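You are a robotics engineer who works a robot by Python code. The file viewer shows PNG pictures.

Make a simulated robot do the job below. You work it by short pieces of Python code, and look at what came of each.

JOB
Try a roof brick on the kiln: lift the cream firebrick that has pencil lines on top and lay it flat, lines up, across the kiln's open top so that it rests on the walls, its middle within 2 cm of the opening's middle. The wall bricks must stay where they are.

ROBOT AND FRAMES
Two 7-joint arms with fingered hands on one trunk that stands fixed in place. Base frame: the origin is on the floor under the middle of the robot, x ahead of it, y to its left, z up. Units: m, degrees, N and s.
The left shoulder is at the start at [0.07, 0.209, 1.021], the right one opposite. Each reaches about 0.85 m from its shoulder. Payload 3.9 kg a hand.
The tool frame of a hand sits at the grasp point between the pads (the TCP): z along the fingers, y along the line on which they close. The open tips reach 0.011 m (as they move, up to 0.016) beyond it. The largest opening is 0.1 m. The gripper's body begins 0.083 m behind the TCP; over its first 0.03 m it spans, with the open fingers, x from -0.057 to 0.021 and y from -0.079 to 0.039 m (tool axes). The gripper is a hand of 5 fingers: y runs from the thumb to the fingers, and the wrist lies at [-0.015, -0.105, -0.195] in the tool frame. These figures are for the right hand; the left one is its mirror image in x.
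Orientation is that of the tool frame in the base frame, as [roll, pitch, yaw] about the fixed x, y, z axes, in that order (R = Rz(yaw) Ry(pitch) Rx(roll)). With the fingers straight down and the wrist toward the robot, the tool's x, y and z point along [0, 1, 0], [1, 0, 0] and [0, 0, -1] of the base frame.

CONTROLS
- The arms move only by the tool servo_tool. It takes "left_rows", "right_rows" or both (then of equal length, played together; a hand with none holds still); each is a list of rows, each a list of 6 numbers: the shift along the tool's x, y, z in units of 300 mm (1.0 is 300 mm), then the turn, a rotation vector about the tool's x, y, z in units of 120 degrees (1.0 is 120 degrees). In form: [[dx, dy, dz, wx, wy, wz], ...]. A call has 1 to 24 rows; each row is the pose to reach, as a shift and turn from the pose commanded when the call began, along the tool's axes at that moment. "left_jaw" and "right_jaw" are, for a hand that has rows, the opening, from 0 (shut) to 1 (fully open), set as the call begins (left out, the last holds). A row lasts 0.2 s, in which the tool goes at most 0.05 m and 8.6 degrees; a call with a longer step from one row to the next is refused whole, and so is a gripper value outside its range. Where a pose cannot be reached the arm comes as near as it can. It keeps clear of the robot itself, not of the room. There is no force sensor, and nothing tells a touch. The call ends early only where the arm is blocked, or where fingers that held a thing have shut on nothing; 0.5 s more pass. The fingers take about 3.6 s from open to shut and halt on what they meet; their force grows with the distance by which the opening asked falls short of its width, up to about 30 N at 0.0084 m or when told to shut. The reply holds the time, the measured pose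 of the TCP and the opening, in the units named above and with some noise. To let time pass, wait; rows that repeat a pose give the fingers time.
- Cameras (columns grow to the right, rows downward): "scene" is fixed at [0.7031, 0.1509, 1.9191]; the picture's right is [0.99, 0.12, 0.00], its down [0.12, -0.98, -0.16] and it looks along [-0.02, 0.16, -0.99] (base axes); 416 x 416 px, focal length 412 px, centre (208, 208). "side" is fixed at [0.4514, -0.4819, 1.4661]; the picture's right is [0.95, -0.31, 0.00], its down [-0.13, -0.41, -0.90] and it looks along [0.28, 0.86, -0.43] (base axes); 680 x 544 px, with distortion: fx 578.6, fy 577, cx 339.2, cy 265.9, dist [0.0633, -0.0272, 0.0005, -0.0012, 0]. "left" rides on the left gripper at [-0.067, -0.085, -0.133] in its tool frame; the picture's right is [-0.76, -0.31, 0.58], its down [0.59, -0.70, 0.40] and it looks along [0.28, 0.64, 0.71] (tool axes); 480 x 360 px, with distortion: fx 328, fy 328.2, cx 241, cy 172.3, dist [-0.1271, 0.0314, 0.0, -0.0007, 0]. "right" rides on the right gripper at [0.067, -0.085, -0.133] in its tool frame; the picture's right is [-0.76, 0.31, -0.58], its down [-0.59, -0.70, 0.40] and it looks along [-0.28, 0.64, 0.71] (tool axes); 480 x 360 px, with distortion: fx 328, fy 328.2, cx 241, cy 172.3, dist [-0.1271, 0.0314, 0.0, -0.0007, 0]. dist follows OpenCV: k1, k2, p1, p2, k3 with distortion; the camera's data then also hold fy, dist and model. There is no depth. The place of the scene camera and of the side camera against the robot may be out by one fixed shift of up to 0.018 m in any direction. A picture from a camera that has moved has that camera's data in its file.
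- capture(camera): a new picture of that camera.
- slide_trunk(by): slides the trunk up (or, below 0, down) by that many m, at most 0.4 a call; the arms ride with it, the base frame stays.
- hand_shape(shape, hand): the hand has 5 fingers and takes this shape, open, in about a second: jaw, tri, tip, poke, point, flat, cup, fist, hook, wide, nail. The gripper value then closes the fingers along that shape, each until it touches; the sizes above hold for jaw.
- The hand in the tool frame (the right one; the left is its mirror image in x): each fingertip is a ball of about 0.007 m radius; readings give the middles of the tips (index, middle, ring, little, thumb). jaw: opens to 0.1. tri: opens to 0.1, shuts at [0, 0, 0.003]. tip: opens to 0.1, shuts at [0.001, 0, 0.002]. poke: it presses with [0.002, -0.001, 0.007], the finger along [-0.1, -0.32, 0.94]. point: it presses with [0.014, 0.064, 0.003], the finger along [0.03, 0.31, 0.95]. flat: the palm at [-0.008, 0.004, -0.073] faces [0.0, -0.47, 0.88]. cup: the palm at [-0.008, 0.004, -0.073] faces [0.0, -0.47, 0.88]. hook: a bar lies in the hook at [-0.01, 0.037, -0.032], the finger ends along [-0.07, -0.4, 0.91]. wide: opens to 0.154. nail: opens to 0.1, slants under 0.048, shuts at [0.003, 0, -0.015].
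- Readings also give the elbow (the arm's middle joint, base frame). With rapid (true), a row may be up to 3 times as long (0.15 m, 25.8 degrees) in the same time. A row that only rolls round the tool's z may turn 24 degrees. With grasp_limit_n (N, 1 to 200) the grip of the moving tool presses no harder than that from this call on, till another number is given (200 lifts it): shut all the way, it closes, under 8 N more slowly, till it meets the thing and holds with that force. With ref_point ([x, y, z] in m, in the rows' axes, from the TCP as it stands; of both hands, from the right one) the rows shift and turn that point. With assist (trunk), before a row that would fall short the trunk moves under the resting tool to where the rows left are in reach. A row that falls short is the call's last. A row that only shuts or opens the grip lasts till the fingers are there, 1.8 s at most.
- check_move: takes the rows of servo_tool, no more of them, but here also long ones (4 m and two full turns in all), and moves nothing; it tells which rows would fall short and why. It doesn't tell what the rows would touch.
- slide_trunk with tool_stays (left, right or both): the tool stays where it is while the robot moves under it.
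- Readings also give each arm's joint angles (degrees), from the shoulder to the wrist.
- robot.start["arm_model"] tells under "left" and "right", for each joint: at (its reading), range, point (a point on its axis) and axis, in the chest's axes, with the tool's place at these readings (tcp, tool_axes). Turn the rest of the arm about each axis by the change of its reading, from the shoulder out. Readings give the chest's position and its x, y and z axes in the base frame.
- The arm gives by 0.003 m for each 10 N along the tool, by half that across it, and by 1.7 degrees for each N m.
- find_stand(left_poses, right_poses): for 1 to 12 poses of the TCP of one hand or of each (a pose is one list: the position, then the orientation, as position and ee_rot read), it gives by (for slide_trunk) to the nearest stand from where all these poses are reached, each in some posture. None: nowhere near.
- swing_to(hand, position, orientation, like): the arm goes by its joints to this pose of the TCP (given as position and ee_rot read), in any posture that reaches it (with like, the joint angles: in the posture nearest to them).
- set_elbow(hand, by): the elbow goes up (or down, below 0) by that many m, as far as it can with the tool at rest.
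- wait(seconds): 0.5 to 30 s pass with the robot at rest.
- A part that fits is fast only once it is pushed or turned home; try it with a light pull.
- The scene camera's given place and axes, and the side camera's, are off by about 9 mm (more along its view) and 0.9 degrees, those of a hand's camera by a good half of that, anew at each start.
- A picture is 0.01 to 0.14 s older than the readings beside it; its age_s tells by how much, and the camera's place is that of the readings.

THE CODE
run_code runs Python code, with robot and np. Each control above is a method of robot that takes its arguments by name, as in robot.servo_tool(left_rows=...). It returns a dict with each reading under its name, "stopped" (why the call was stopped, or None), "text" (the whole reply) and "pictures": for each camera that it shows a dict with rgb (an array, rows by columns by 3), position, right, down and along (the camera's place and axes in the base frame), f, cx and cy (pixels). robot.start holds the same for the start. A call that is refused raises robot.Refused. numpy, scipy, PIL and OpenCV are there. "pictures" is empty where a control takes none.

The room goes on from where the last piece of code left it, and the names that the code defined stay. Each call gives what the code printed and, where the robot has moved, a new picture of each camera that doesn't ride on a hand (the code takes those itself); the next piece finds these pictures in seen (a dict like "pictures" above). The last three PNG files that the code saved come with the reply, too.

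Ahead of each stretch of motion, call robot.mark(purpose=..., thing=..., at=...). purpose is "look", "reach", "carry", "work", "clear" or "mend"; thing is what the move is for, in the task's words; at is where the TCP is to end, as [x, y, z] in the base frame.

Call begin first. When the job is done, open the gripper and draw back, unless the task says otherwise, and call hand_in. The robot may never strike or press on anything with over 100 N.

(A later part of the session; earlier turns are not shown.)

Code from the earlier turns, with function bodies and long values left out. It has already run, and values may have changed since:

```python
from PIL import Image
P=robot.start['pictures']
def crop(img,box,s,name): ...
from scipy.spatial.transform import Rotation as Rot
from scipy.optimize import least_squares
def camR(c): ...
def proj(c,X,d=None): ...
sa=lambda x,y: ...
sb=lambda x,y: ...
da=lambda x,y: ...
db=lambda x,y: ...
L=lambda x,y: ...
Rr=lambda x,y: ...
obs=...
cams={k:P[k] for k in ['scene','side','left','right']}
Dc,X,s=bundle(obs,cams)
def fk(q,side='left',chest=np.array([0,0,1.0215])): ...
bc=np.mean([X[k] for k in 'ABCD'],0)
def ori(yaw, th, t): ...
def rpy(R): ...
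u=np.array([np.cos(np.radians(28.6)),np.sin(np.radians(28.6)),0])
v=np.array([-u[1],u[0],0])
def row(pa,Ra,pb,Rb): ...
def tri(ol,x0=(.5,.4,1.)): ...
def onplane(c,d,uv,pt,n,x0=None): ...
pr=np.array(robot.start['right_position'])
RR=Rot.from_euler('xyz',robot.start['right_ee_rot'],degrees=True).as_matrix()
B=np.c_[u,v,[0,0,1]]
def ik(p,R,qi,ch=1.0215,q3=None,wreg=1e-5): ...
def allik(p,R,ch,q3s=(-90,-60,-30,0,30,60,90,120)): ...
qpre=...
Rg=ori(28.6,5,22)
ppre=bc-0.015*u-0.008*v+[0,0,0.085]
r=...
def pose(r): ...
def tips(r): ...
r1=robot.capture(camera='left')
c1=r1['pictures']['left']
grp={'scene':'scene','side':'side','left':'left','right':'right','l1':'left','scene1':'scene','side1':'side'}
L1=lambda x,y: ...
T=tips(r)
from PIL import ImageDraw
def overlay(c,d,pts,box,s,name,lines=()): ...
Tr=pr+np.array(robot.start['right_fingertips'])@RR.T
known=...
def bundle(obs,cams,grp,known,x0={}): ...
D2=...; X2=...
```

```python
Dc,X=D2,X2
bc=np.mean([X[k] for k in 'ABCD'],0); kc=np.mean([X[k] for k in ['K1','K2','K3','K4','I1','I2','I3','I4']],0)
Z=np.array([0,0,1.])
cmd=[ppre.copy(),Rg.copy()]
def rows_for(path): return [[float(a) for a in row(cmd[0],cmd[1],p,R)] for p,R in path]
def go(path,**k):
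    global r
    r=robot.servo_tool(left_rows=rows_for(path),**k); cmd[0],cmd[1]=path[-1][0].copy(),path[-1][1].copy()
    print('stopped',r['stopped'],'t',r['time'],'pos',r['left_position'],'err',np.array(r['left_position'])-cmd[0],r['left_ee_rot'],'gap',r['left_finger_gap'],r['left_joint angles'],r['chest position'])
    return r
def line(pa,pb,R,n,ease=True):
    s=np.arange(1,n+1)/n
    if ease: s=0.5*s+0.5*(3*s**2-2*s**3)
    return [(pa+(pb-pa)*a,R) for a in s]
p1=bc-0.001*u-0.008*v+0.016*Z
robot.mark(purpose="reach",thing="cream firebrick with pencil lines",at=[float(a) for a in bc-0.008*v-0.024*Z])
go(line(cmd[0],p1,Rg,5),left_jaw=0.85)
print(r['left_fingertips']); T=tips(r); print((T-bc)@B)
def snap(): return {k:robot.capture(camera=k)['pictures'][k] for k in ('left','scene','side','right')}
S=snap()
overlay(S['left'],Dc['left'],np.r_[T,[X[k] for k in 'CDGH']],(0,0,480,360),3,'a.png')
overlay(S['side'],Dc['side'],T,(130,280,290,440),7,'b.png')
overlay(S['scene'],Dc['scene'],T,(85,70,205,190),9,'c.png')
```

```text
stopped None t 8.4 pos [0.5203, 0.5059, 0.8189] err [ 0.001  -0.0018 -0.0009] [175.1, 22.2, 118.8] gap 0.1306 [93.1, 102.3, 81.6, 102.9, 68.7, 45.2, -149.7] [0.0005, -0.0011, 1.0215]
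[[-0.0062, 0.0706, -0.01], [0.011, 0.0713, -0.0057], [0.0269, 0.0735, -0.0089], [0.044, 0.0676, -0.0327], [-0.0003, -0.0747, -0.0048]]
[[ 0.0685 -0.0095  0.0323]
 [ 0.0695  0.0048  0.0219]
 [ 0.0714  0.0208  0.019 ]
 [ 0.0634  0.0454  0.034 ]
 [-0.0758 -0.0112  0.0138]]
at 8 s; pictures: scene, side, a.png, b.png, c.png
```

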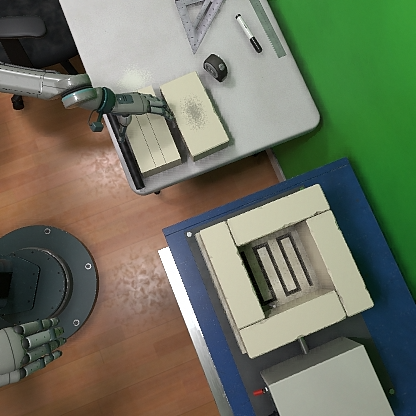

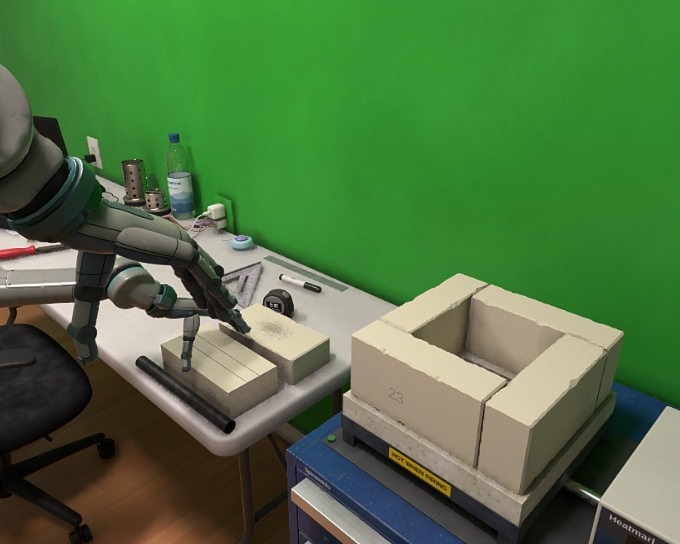

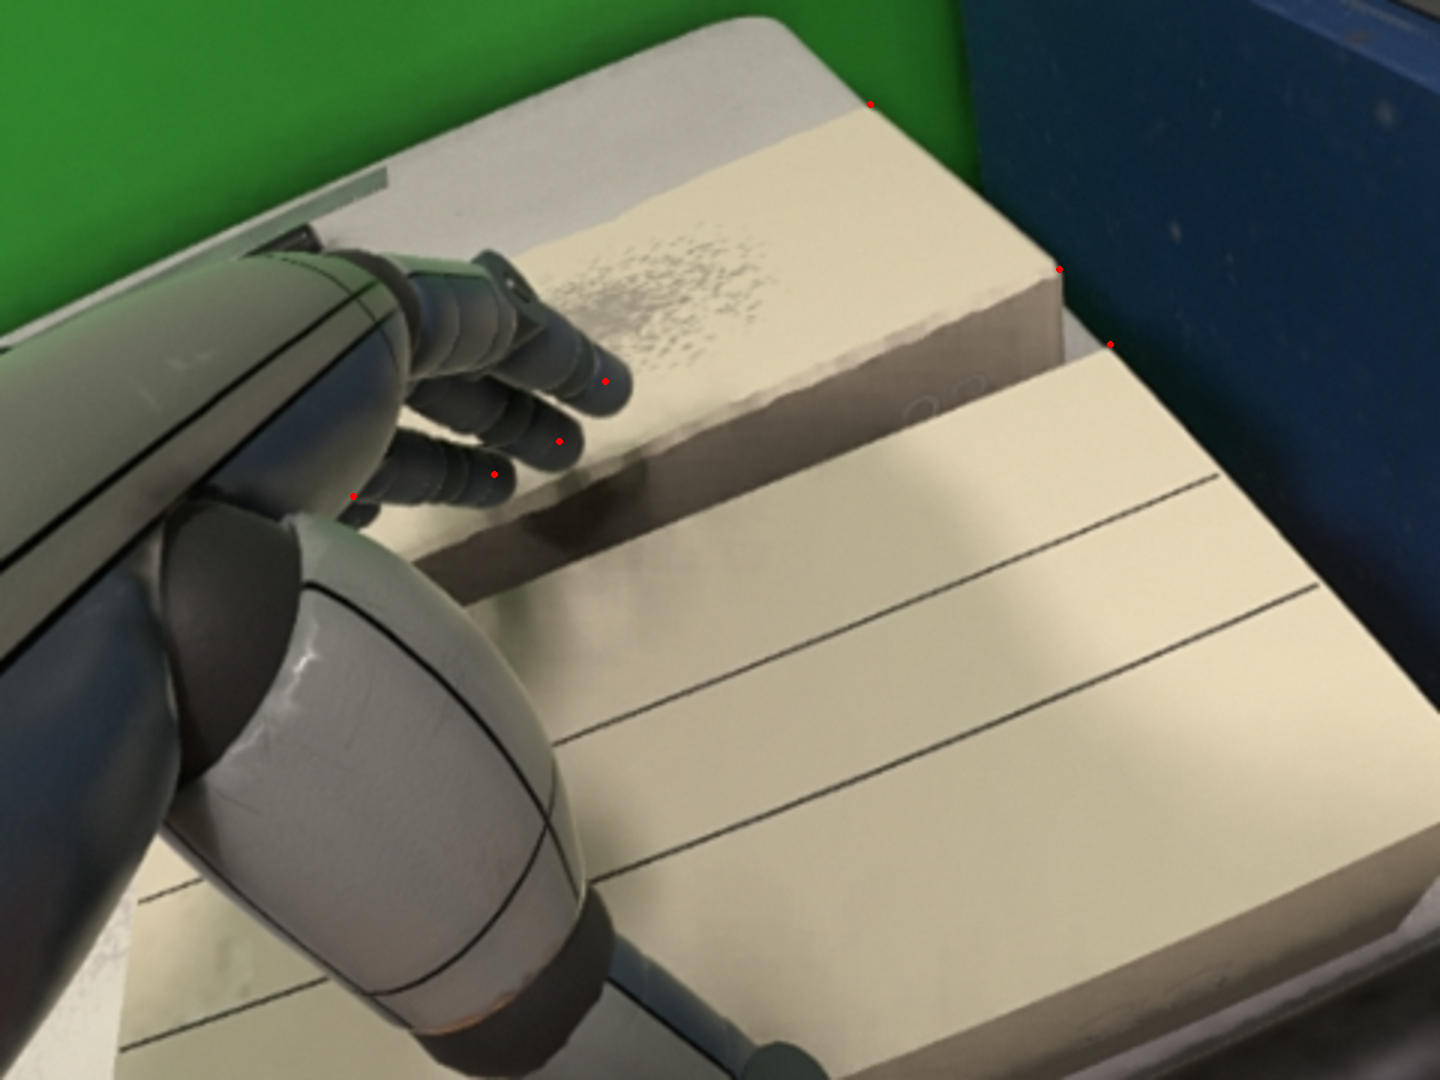

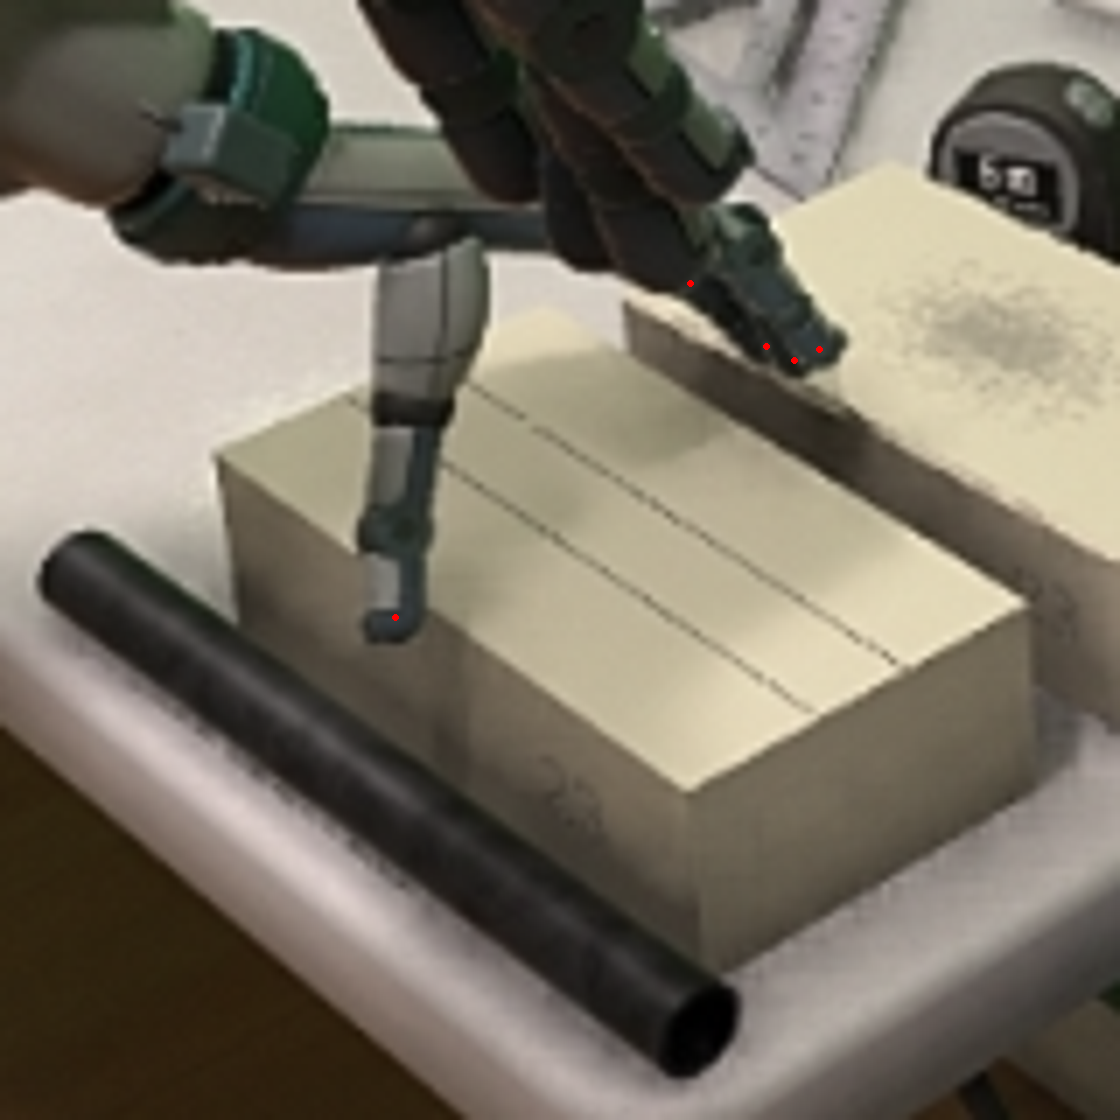

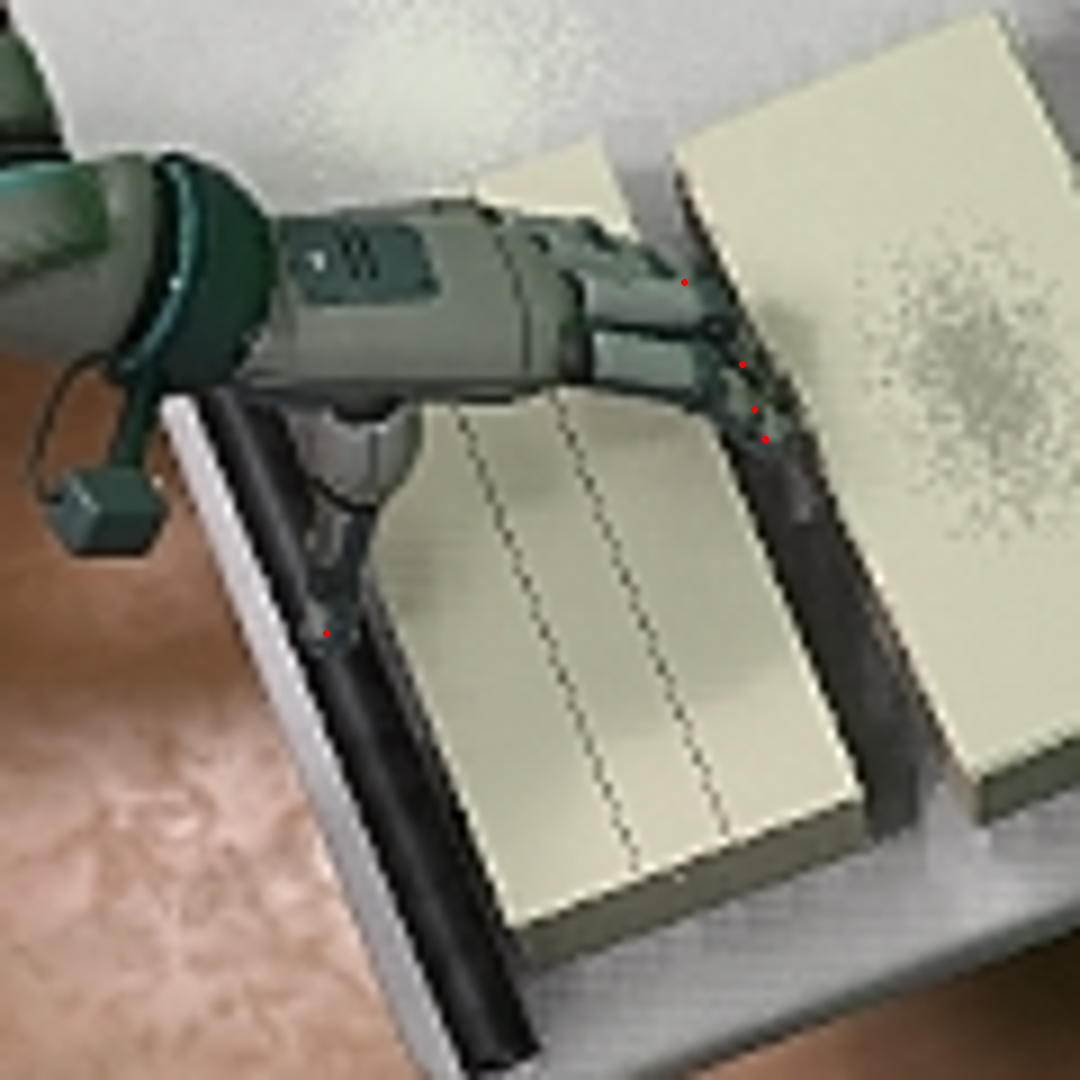

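```python
for n,a,b,d in [('PIP',(708,385),(497,305),(745,240)),('DIP',(752,420),(570,362),(797,315)),('tip',(768,437),(603,383),(820,348))]:
    x,r_=tri([(S['scene'],Dc['scene'],(a[0]/9+85,a[1]/9+70)),(S['left'],Dc['left'],(b[0]/3,b[1]/3)),(S['side'],Dc['side'],(d[0]/7+130,d[1]/7+280))],bc)
    print(n,(x-bc)@B,r_)
for n,a,d in [('tIP',(330,580),(395,528)),('ttip',(328,633),(393,616))]:
    x,r_=tri([(S['scene'],Dc['scene'],(a[0]/9+85,a[1]/9+70)),(S['side'],Dc['side'],(d[0]/7+130,d[1]/7+280))],bc)
    print(n,(x-bc)@B,r_)
for n,ol in [('pipe far',[sa(140,270),da(104,405),L(541,648)]),('pipe near',[sa(364,826),da(551,735),L(820,456),Rr(37,201)])]:
    x,r_=tri([(P[c],Dc[c],uv) for c,uv in ol],bc); print(n,x,B.T@(x-bc),r_)
dist=np.dot(x-P['left']['position'],P['left']['along']); print('pipe dia',np.hypot(925-875,415-355)/5/328*dist)
```

```text
PIP [ 0.0539 -0.      0.0663] [-1.  -0.  -0.4 -0.4  0.7  2.2]
DIP [ 0.0652 -0.0053  0.0423] [-0.5 -0.2 -0.1 -0.1  0.3  0.6]
tip [ 0.0692 -0.0088  0.0318] [-0.1  0.  -0.  -0.   0.   0.2]
tIP [-0.0683 -0.0039  0.0352] [-0.1 -0.1  0.1  0. ]
ttip [-0.0759 -0.011   0.0141] [-0.2 -0.1  0.2  0. ]
pipe far [0.3669 0.6187 0.7534] [-0.0816  0.1624 -0.0503] [-0.1  0.1  0.3 -0.  -0.1  0.2]
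pipe near [0.5159 0.3574 0.7544] [-0.076  -0.1384 -0.0494] [ 0.2 -0.1 -0.4 -0.3 -0.4 -1.1 -0.7  1.1]
pipe dia 0.024804140071686444
at 8 s; pictures: none, as the robot has not moved
```

```python
Rg=ori(28.6,3.5,22)
pg=bc+0.001*u-0.013*v-0.0225*Z
pa=cmd[0].copy()
path=[(pa+(pg-pa)*a,ori(28.6,5-1.5*a,22)) for a in (0.25,0.55,0.8,0.95,1.0)]
go(path); print((tips(r)-bc)@B, r['left_fingertips'])
if r['stopped'] is None and np.linalg.norm(np.array(r['left_position'])-pg)<0.004:
    go([(pg,Rg)],left_jaw=0.0); print((tips(r)-bc)@B, r['left_fingertips'])
T=tips(r); S=snap()
BR=np.array([X[k] for k in 'ABCDEFGH'])
overlay(S['left'],Dc['left'],np.r_[T,BR],(0,0,480,360),3,'a.png')
overlay(S['side'],Dc['side'],np.r_[T,BR],(130,280,290,440),7,'b.png')
overlay(S['scene'],Dc['scene'],np.r_[T,BR],(85,70,205,190),9,'c.png')
```

```text
stopped None t 9.9 pos [0.5219, 0.5019, 0.7853] err [-0.0015 -0.0024  0.004 ] [176.7, 22.0, 118.8] gap 0.1306 [92.0, 99.8, 77.5, 100.5, 70.0, 40.7, -148.4] [-0.0015, -0.0012, 1.0223]
[[ 0.0684 -0.0146 -0.0031]
 [ 0.0693 -0.0002 -0.0135]
 [ 0.0705  0.0166 -0.0155]
 [ 0.064   0.041  -0.0004]
 [-0.0758 -0.0151 -0.0176]] [[-0.0062, 0.0706, -0.01], [0.011, 0.0713, -0.0057], [0.0274, 0.0728, -0.0101], [0.0443, 0.0677, -0.0336], [-0.0008, -0.0742, -0.0049]]
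at 10 s; pictures: scene, side, a.png, b.png, c.png
```

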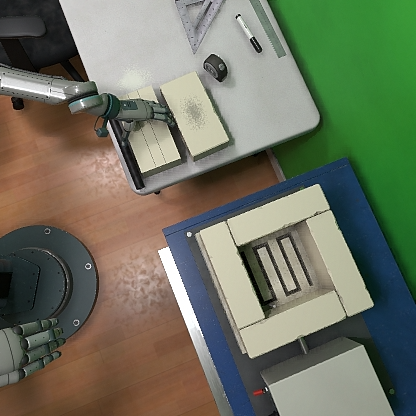

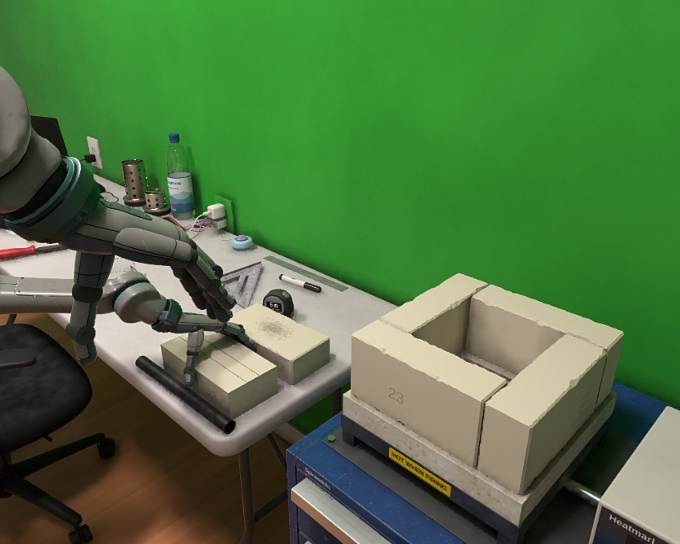

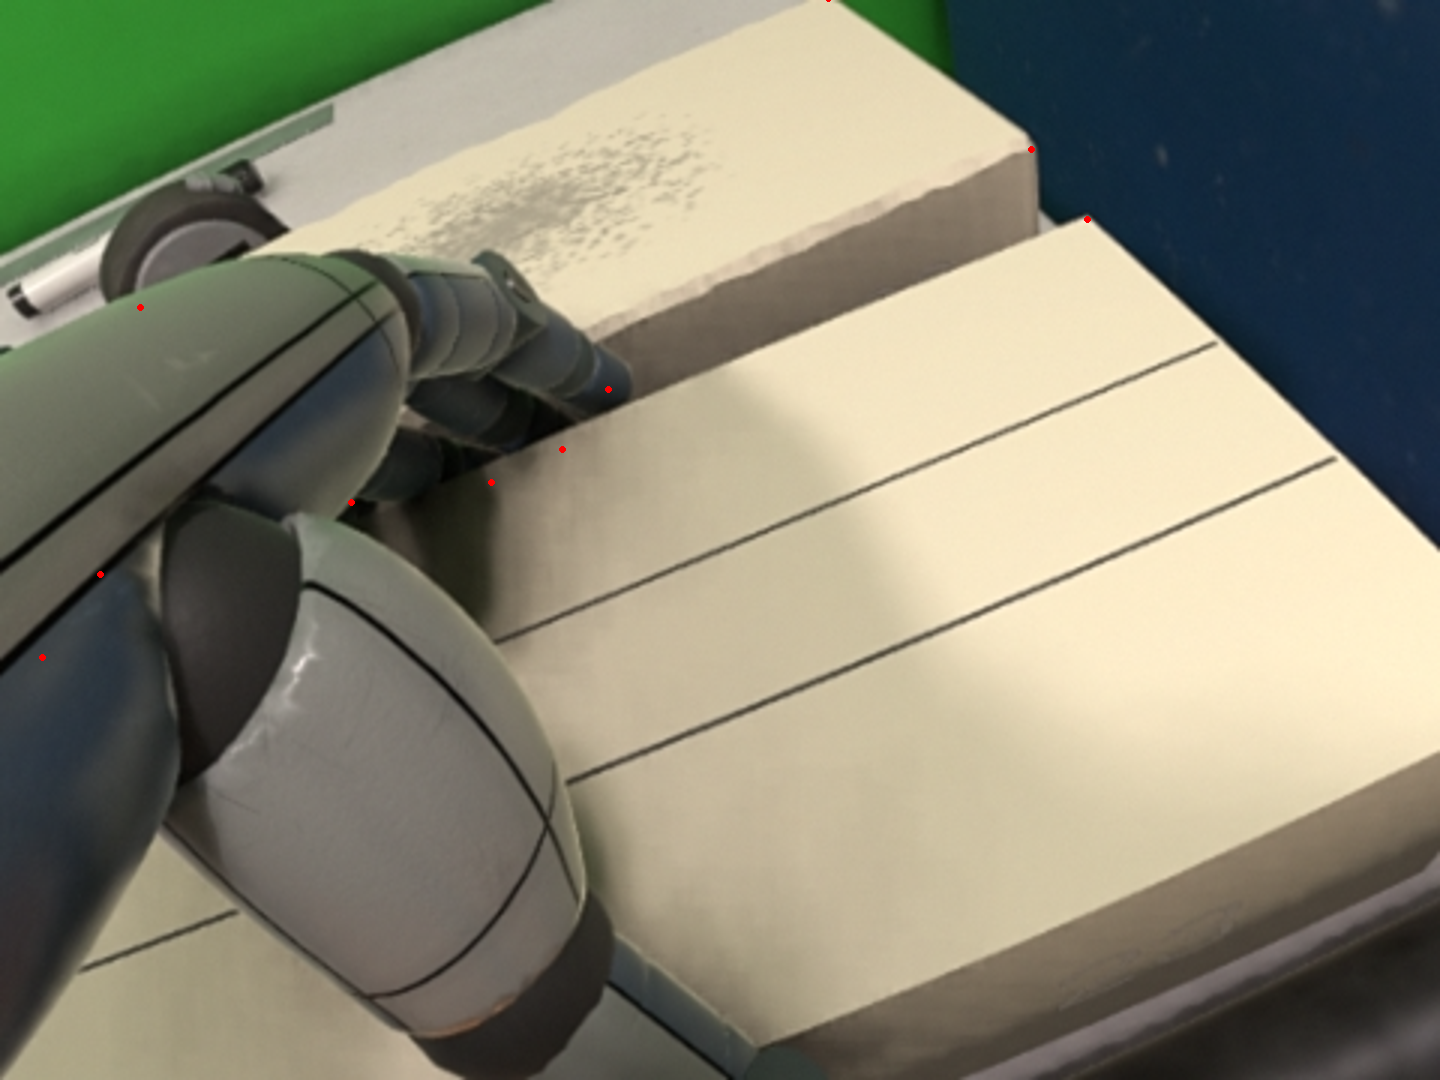

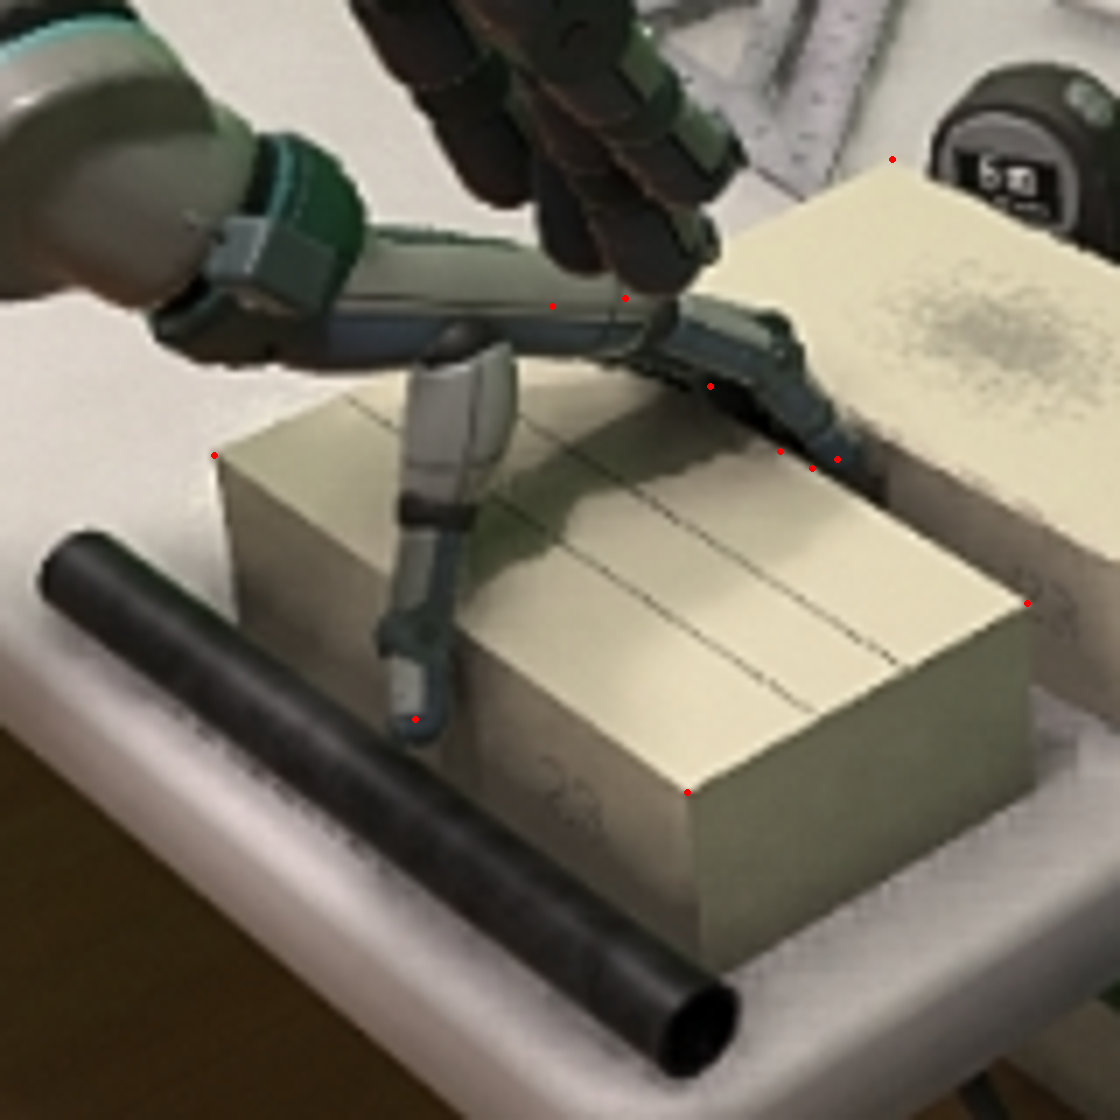

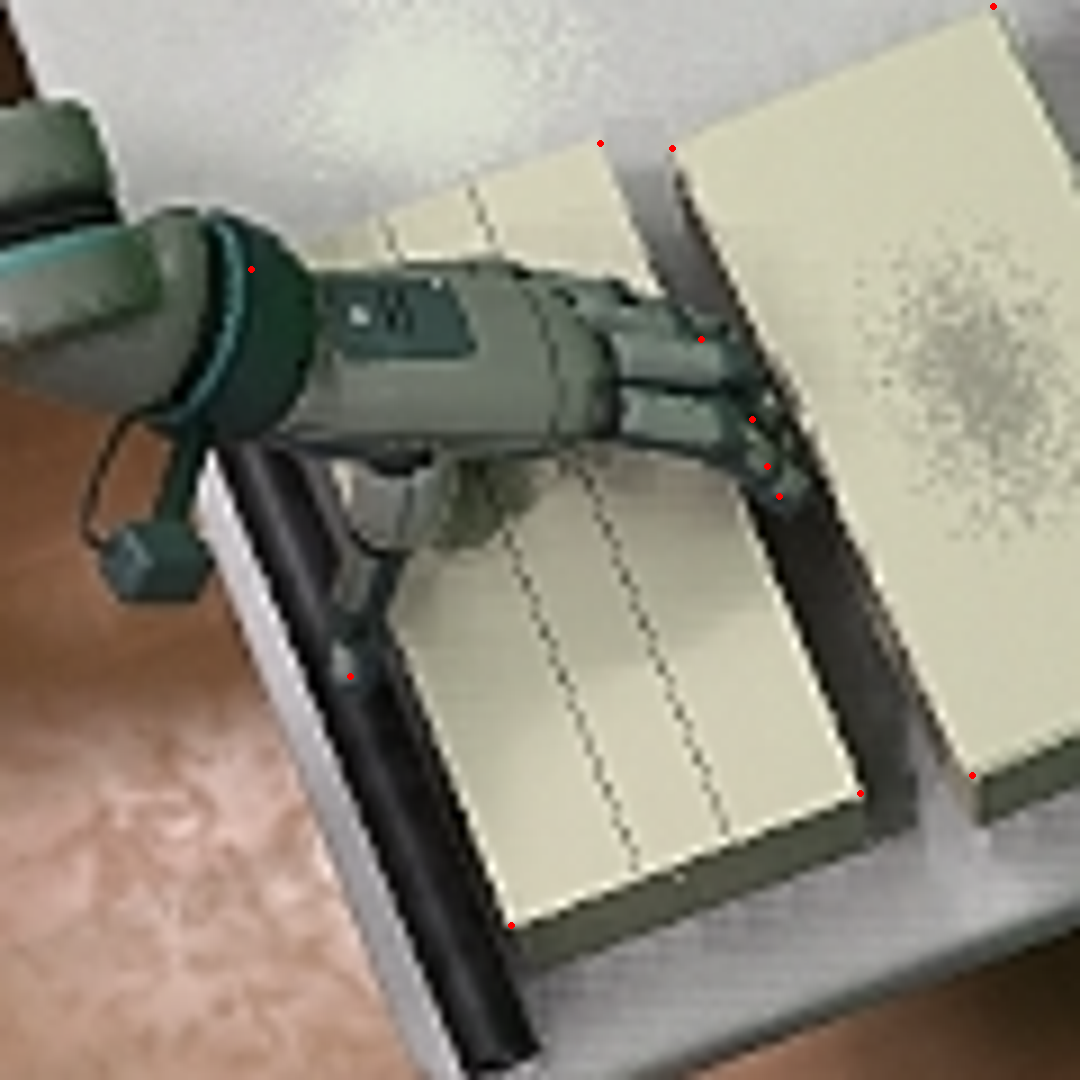

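```python
pg=pg+0.0035*Z
go([(pg,Rg),(pg,Rg)],left_jaw=0.0); print((tips(r)-bc)@B, r['left_fingertips'])
def look(pts=BR):
    global S,T
    T=tips(r); S=snap()
    overlay(S['left'],Dc['left'],np.r_[T,pts],(0,0,480,360),3,'a.png')
    overlay(S['side'],Dc['side'],np.r_[T,pts],(130,280,290,440),7,'b.png')
    overlay(S['scene'],Dc['scene'],np.r_[T,pts],(85,70,205,190),9,'c.png')
look()
```

```text
stopped None t 10.8 pos [0.5229, 0.5035, 0.7861] err [-0.0005 -0.0008  0.0013] [176.3, 22.2, 118.7] gap 0.1222 [92.1, 100.1, 77.6, 100.7, 69.8, 40.8, -148.3] [0.0008, 0.0005, 1.0209]
[[ 0.064  -0.0156 -0.007 ]
 [ 0.0648 -0.0016 -0.0178]
 [ 0.0723  0.0162 -0.0149]
 [ 0.0689  0.0427  0.0021]
 [-0.0737 -0.0134 -0.0187]] [[-0.0061, 0.0643, -0.0049], [0.0109, 0.0648, -0.0001], [0.0263, 0.0729, -0.009], [0.0444, 0.0712, -0.0349], [0.0005, -0.0738, -0.0039]]
at 11 s; pictures: scene, side, a.png, b.png, c.png
```

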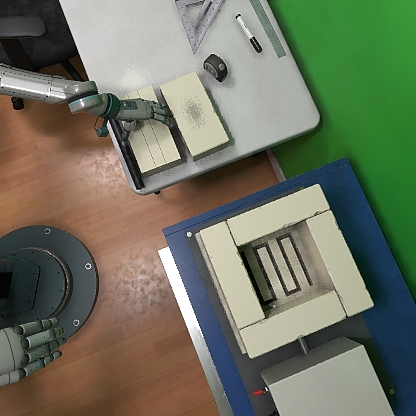

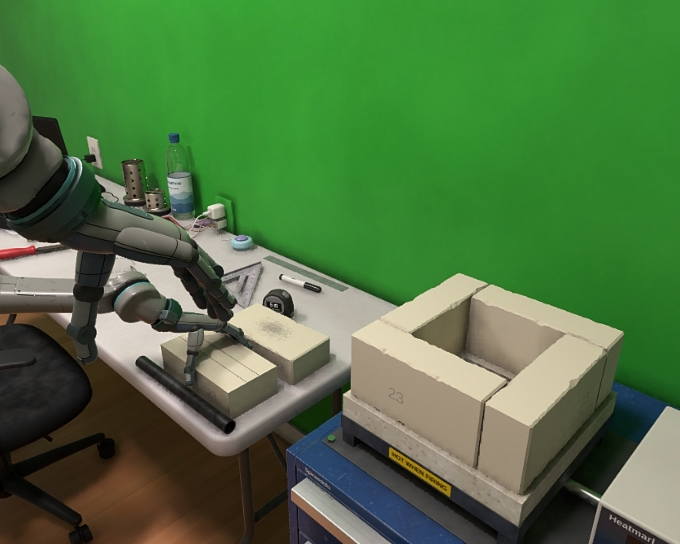

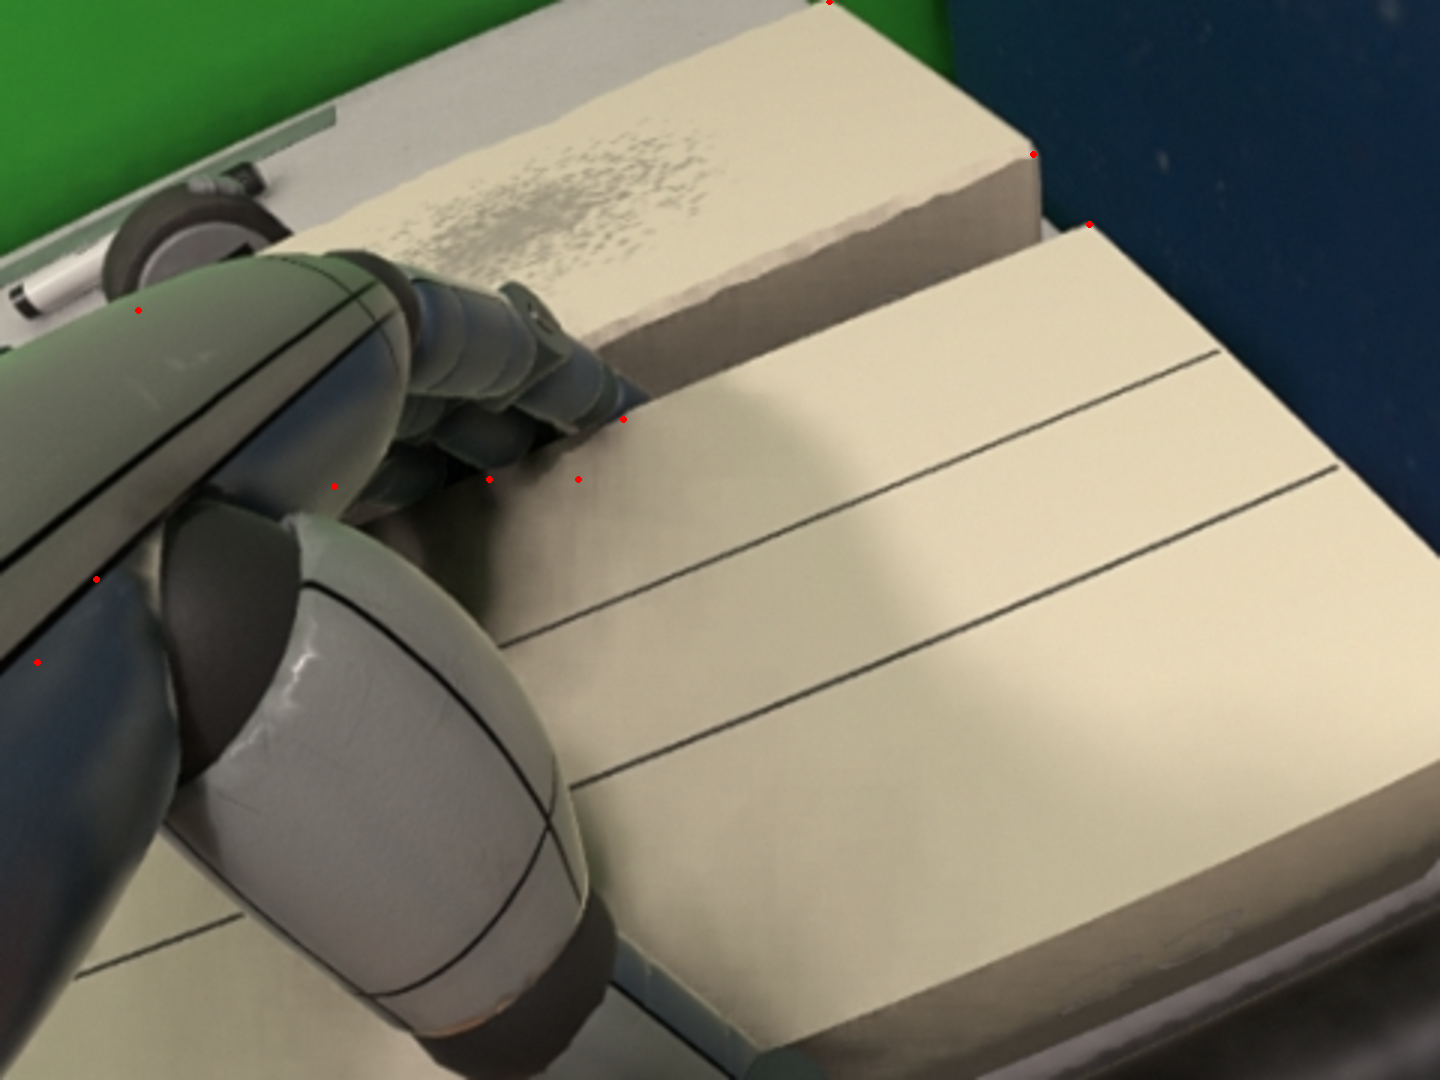

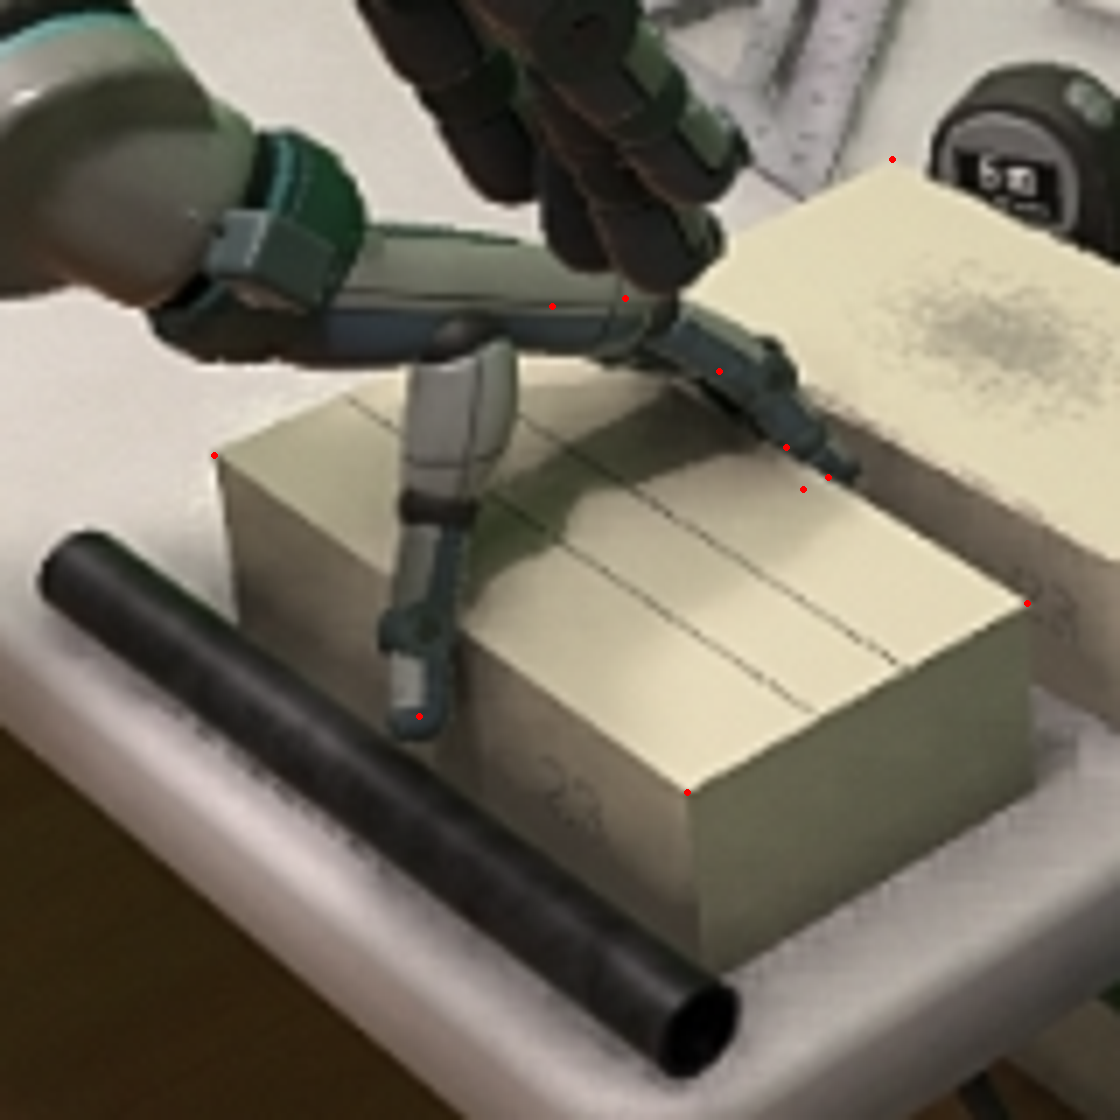

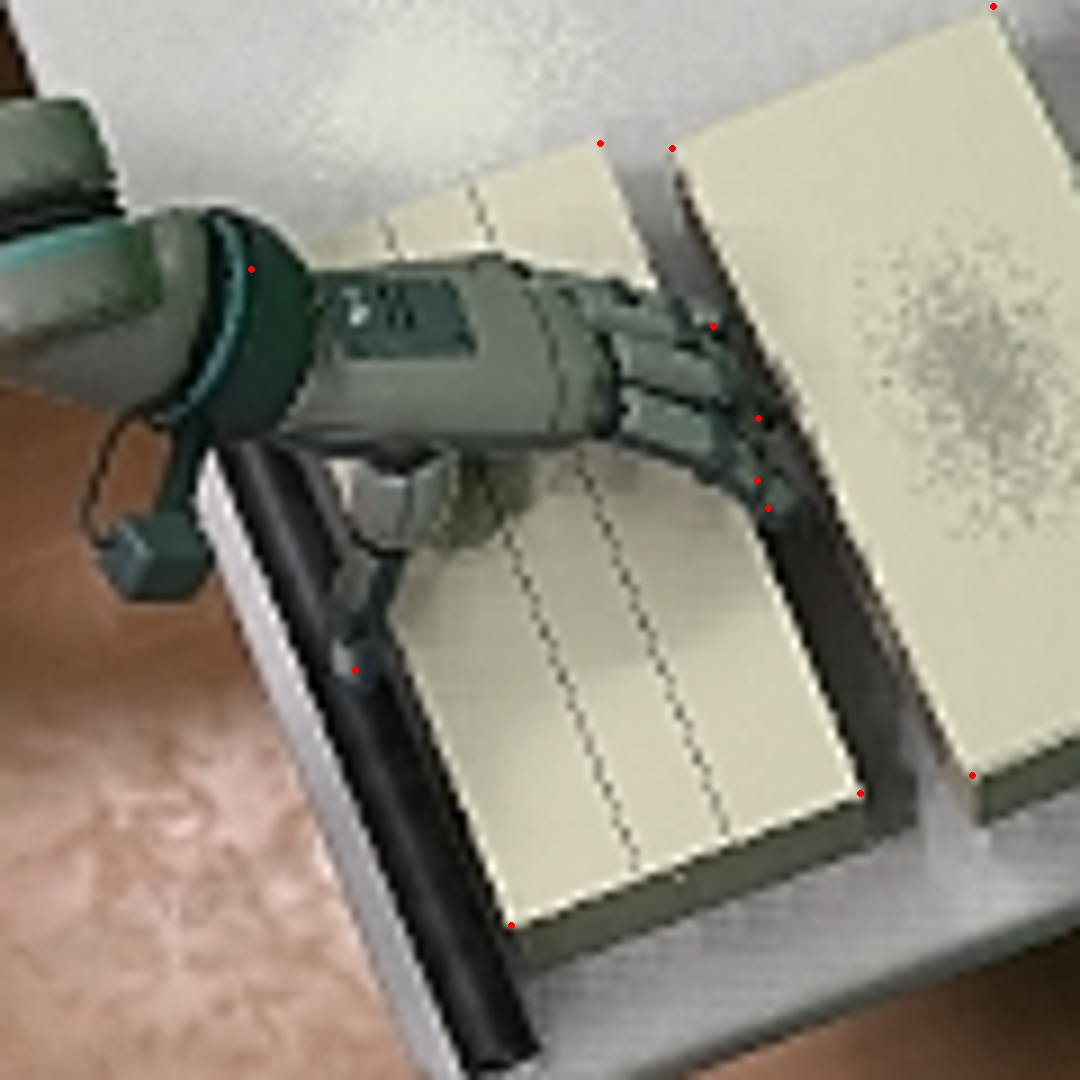

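```python
robot.mark(purpose="carry",thing="cream firebrick with pencil lines",at=[float(a) for a in kc-0.09*u-0.013*v+0.045*Z])
pG,RG=pose(r)
Bt=(np.array([X[k] for k in ['A','B','C','D','ln1','ln2']])-pG)@RG   # brick corners in the tool frame
go([(pg+h*Z,Rg) for h in (0,0.0005,0.002,0.005,0.009,0.013,0.017,0.02)],left_jaw=0.0); print((tips(r)-bc)@B, r['left_fingertips'])
p,R=pose(r); look(p+Bt@R.T)
```

```text
stopped None t 12.9 pos [0.5242, 0.5044, 0.8039] err [ 0.0008  0.0001 -0.0009] [176.2, 22.2, 118.7] gap 0.1128 [93.4, 100.8, 79.4, 101.4, 69.8, 44.0, -150.1] [0.0012, 0.0008, 1.0209]
[[ 0.0545 -0.0173  0.0055]
 [ 0.0622 -0.0017 -0.0022]
 [ 0.0681  0.0159  0.0003]
 [ 0.0694  0.0423  0.0182]
 [-0.0616 -0.0146 -0.0027]] [[-0.0058, 0.0529, 0.0001], [0.0115, 0.0605, 0.0018], [0.0268, 0.067, -0.0067], [0.0445, 0.0701, -0.0331], [-0.0001, -0.0634, -0.0011]]
at 13 s; pictures: scene, side, a.png, b.png, c.png
```

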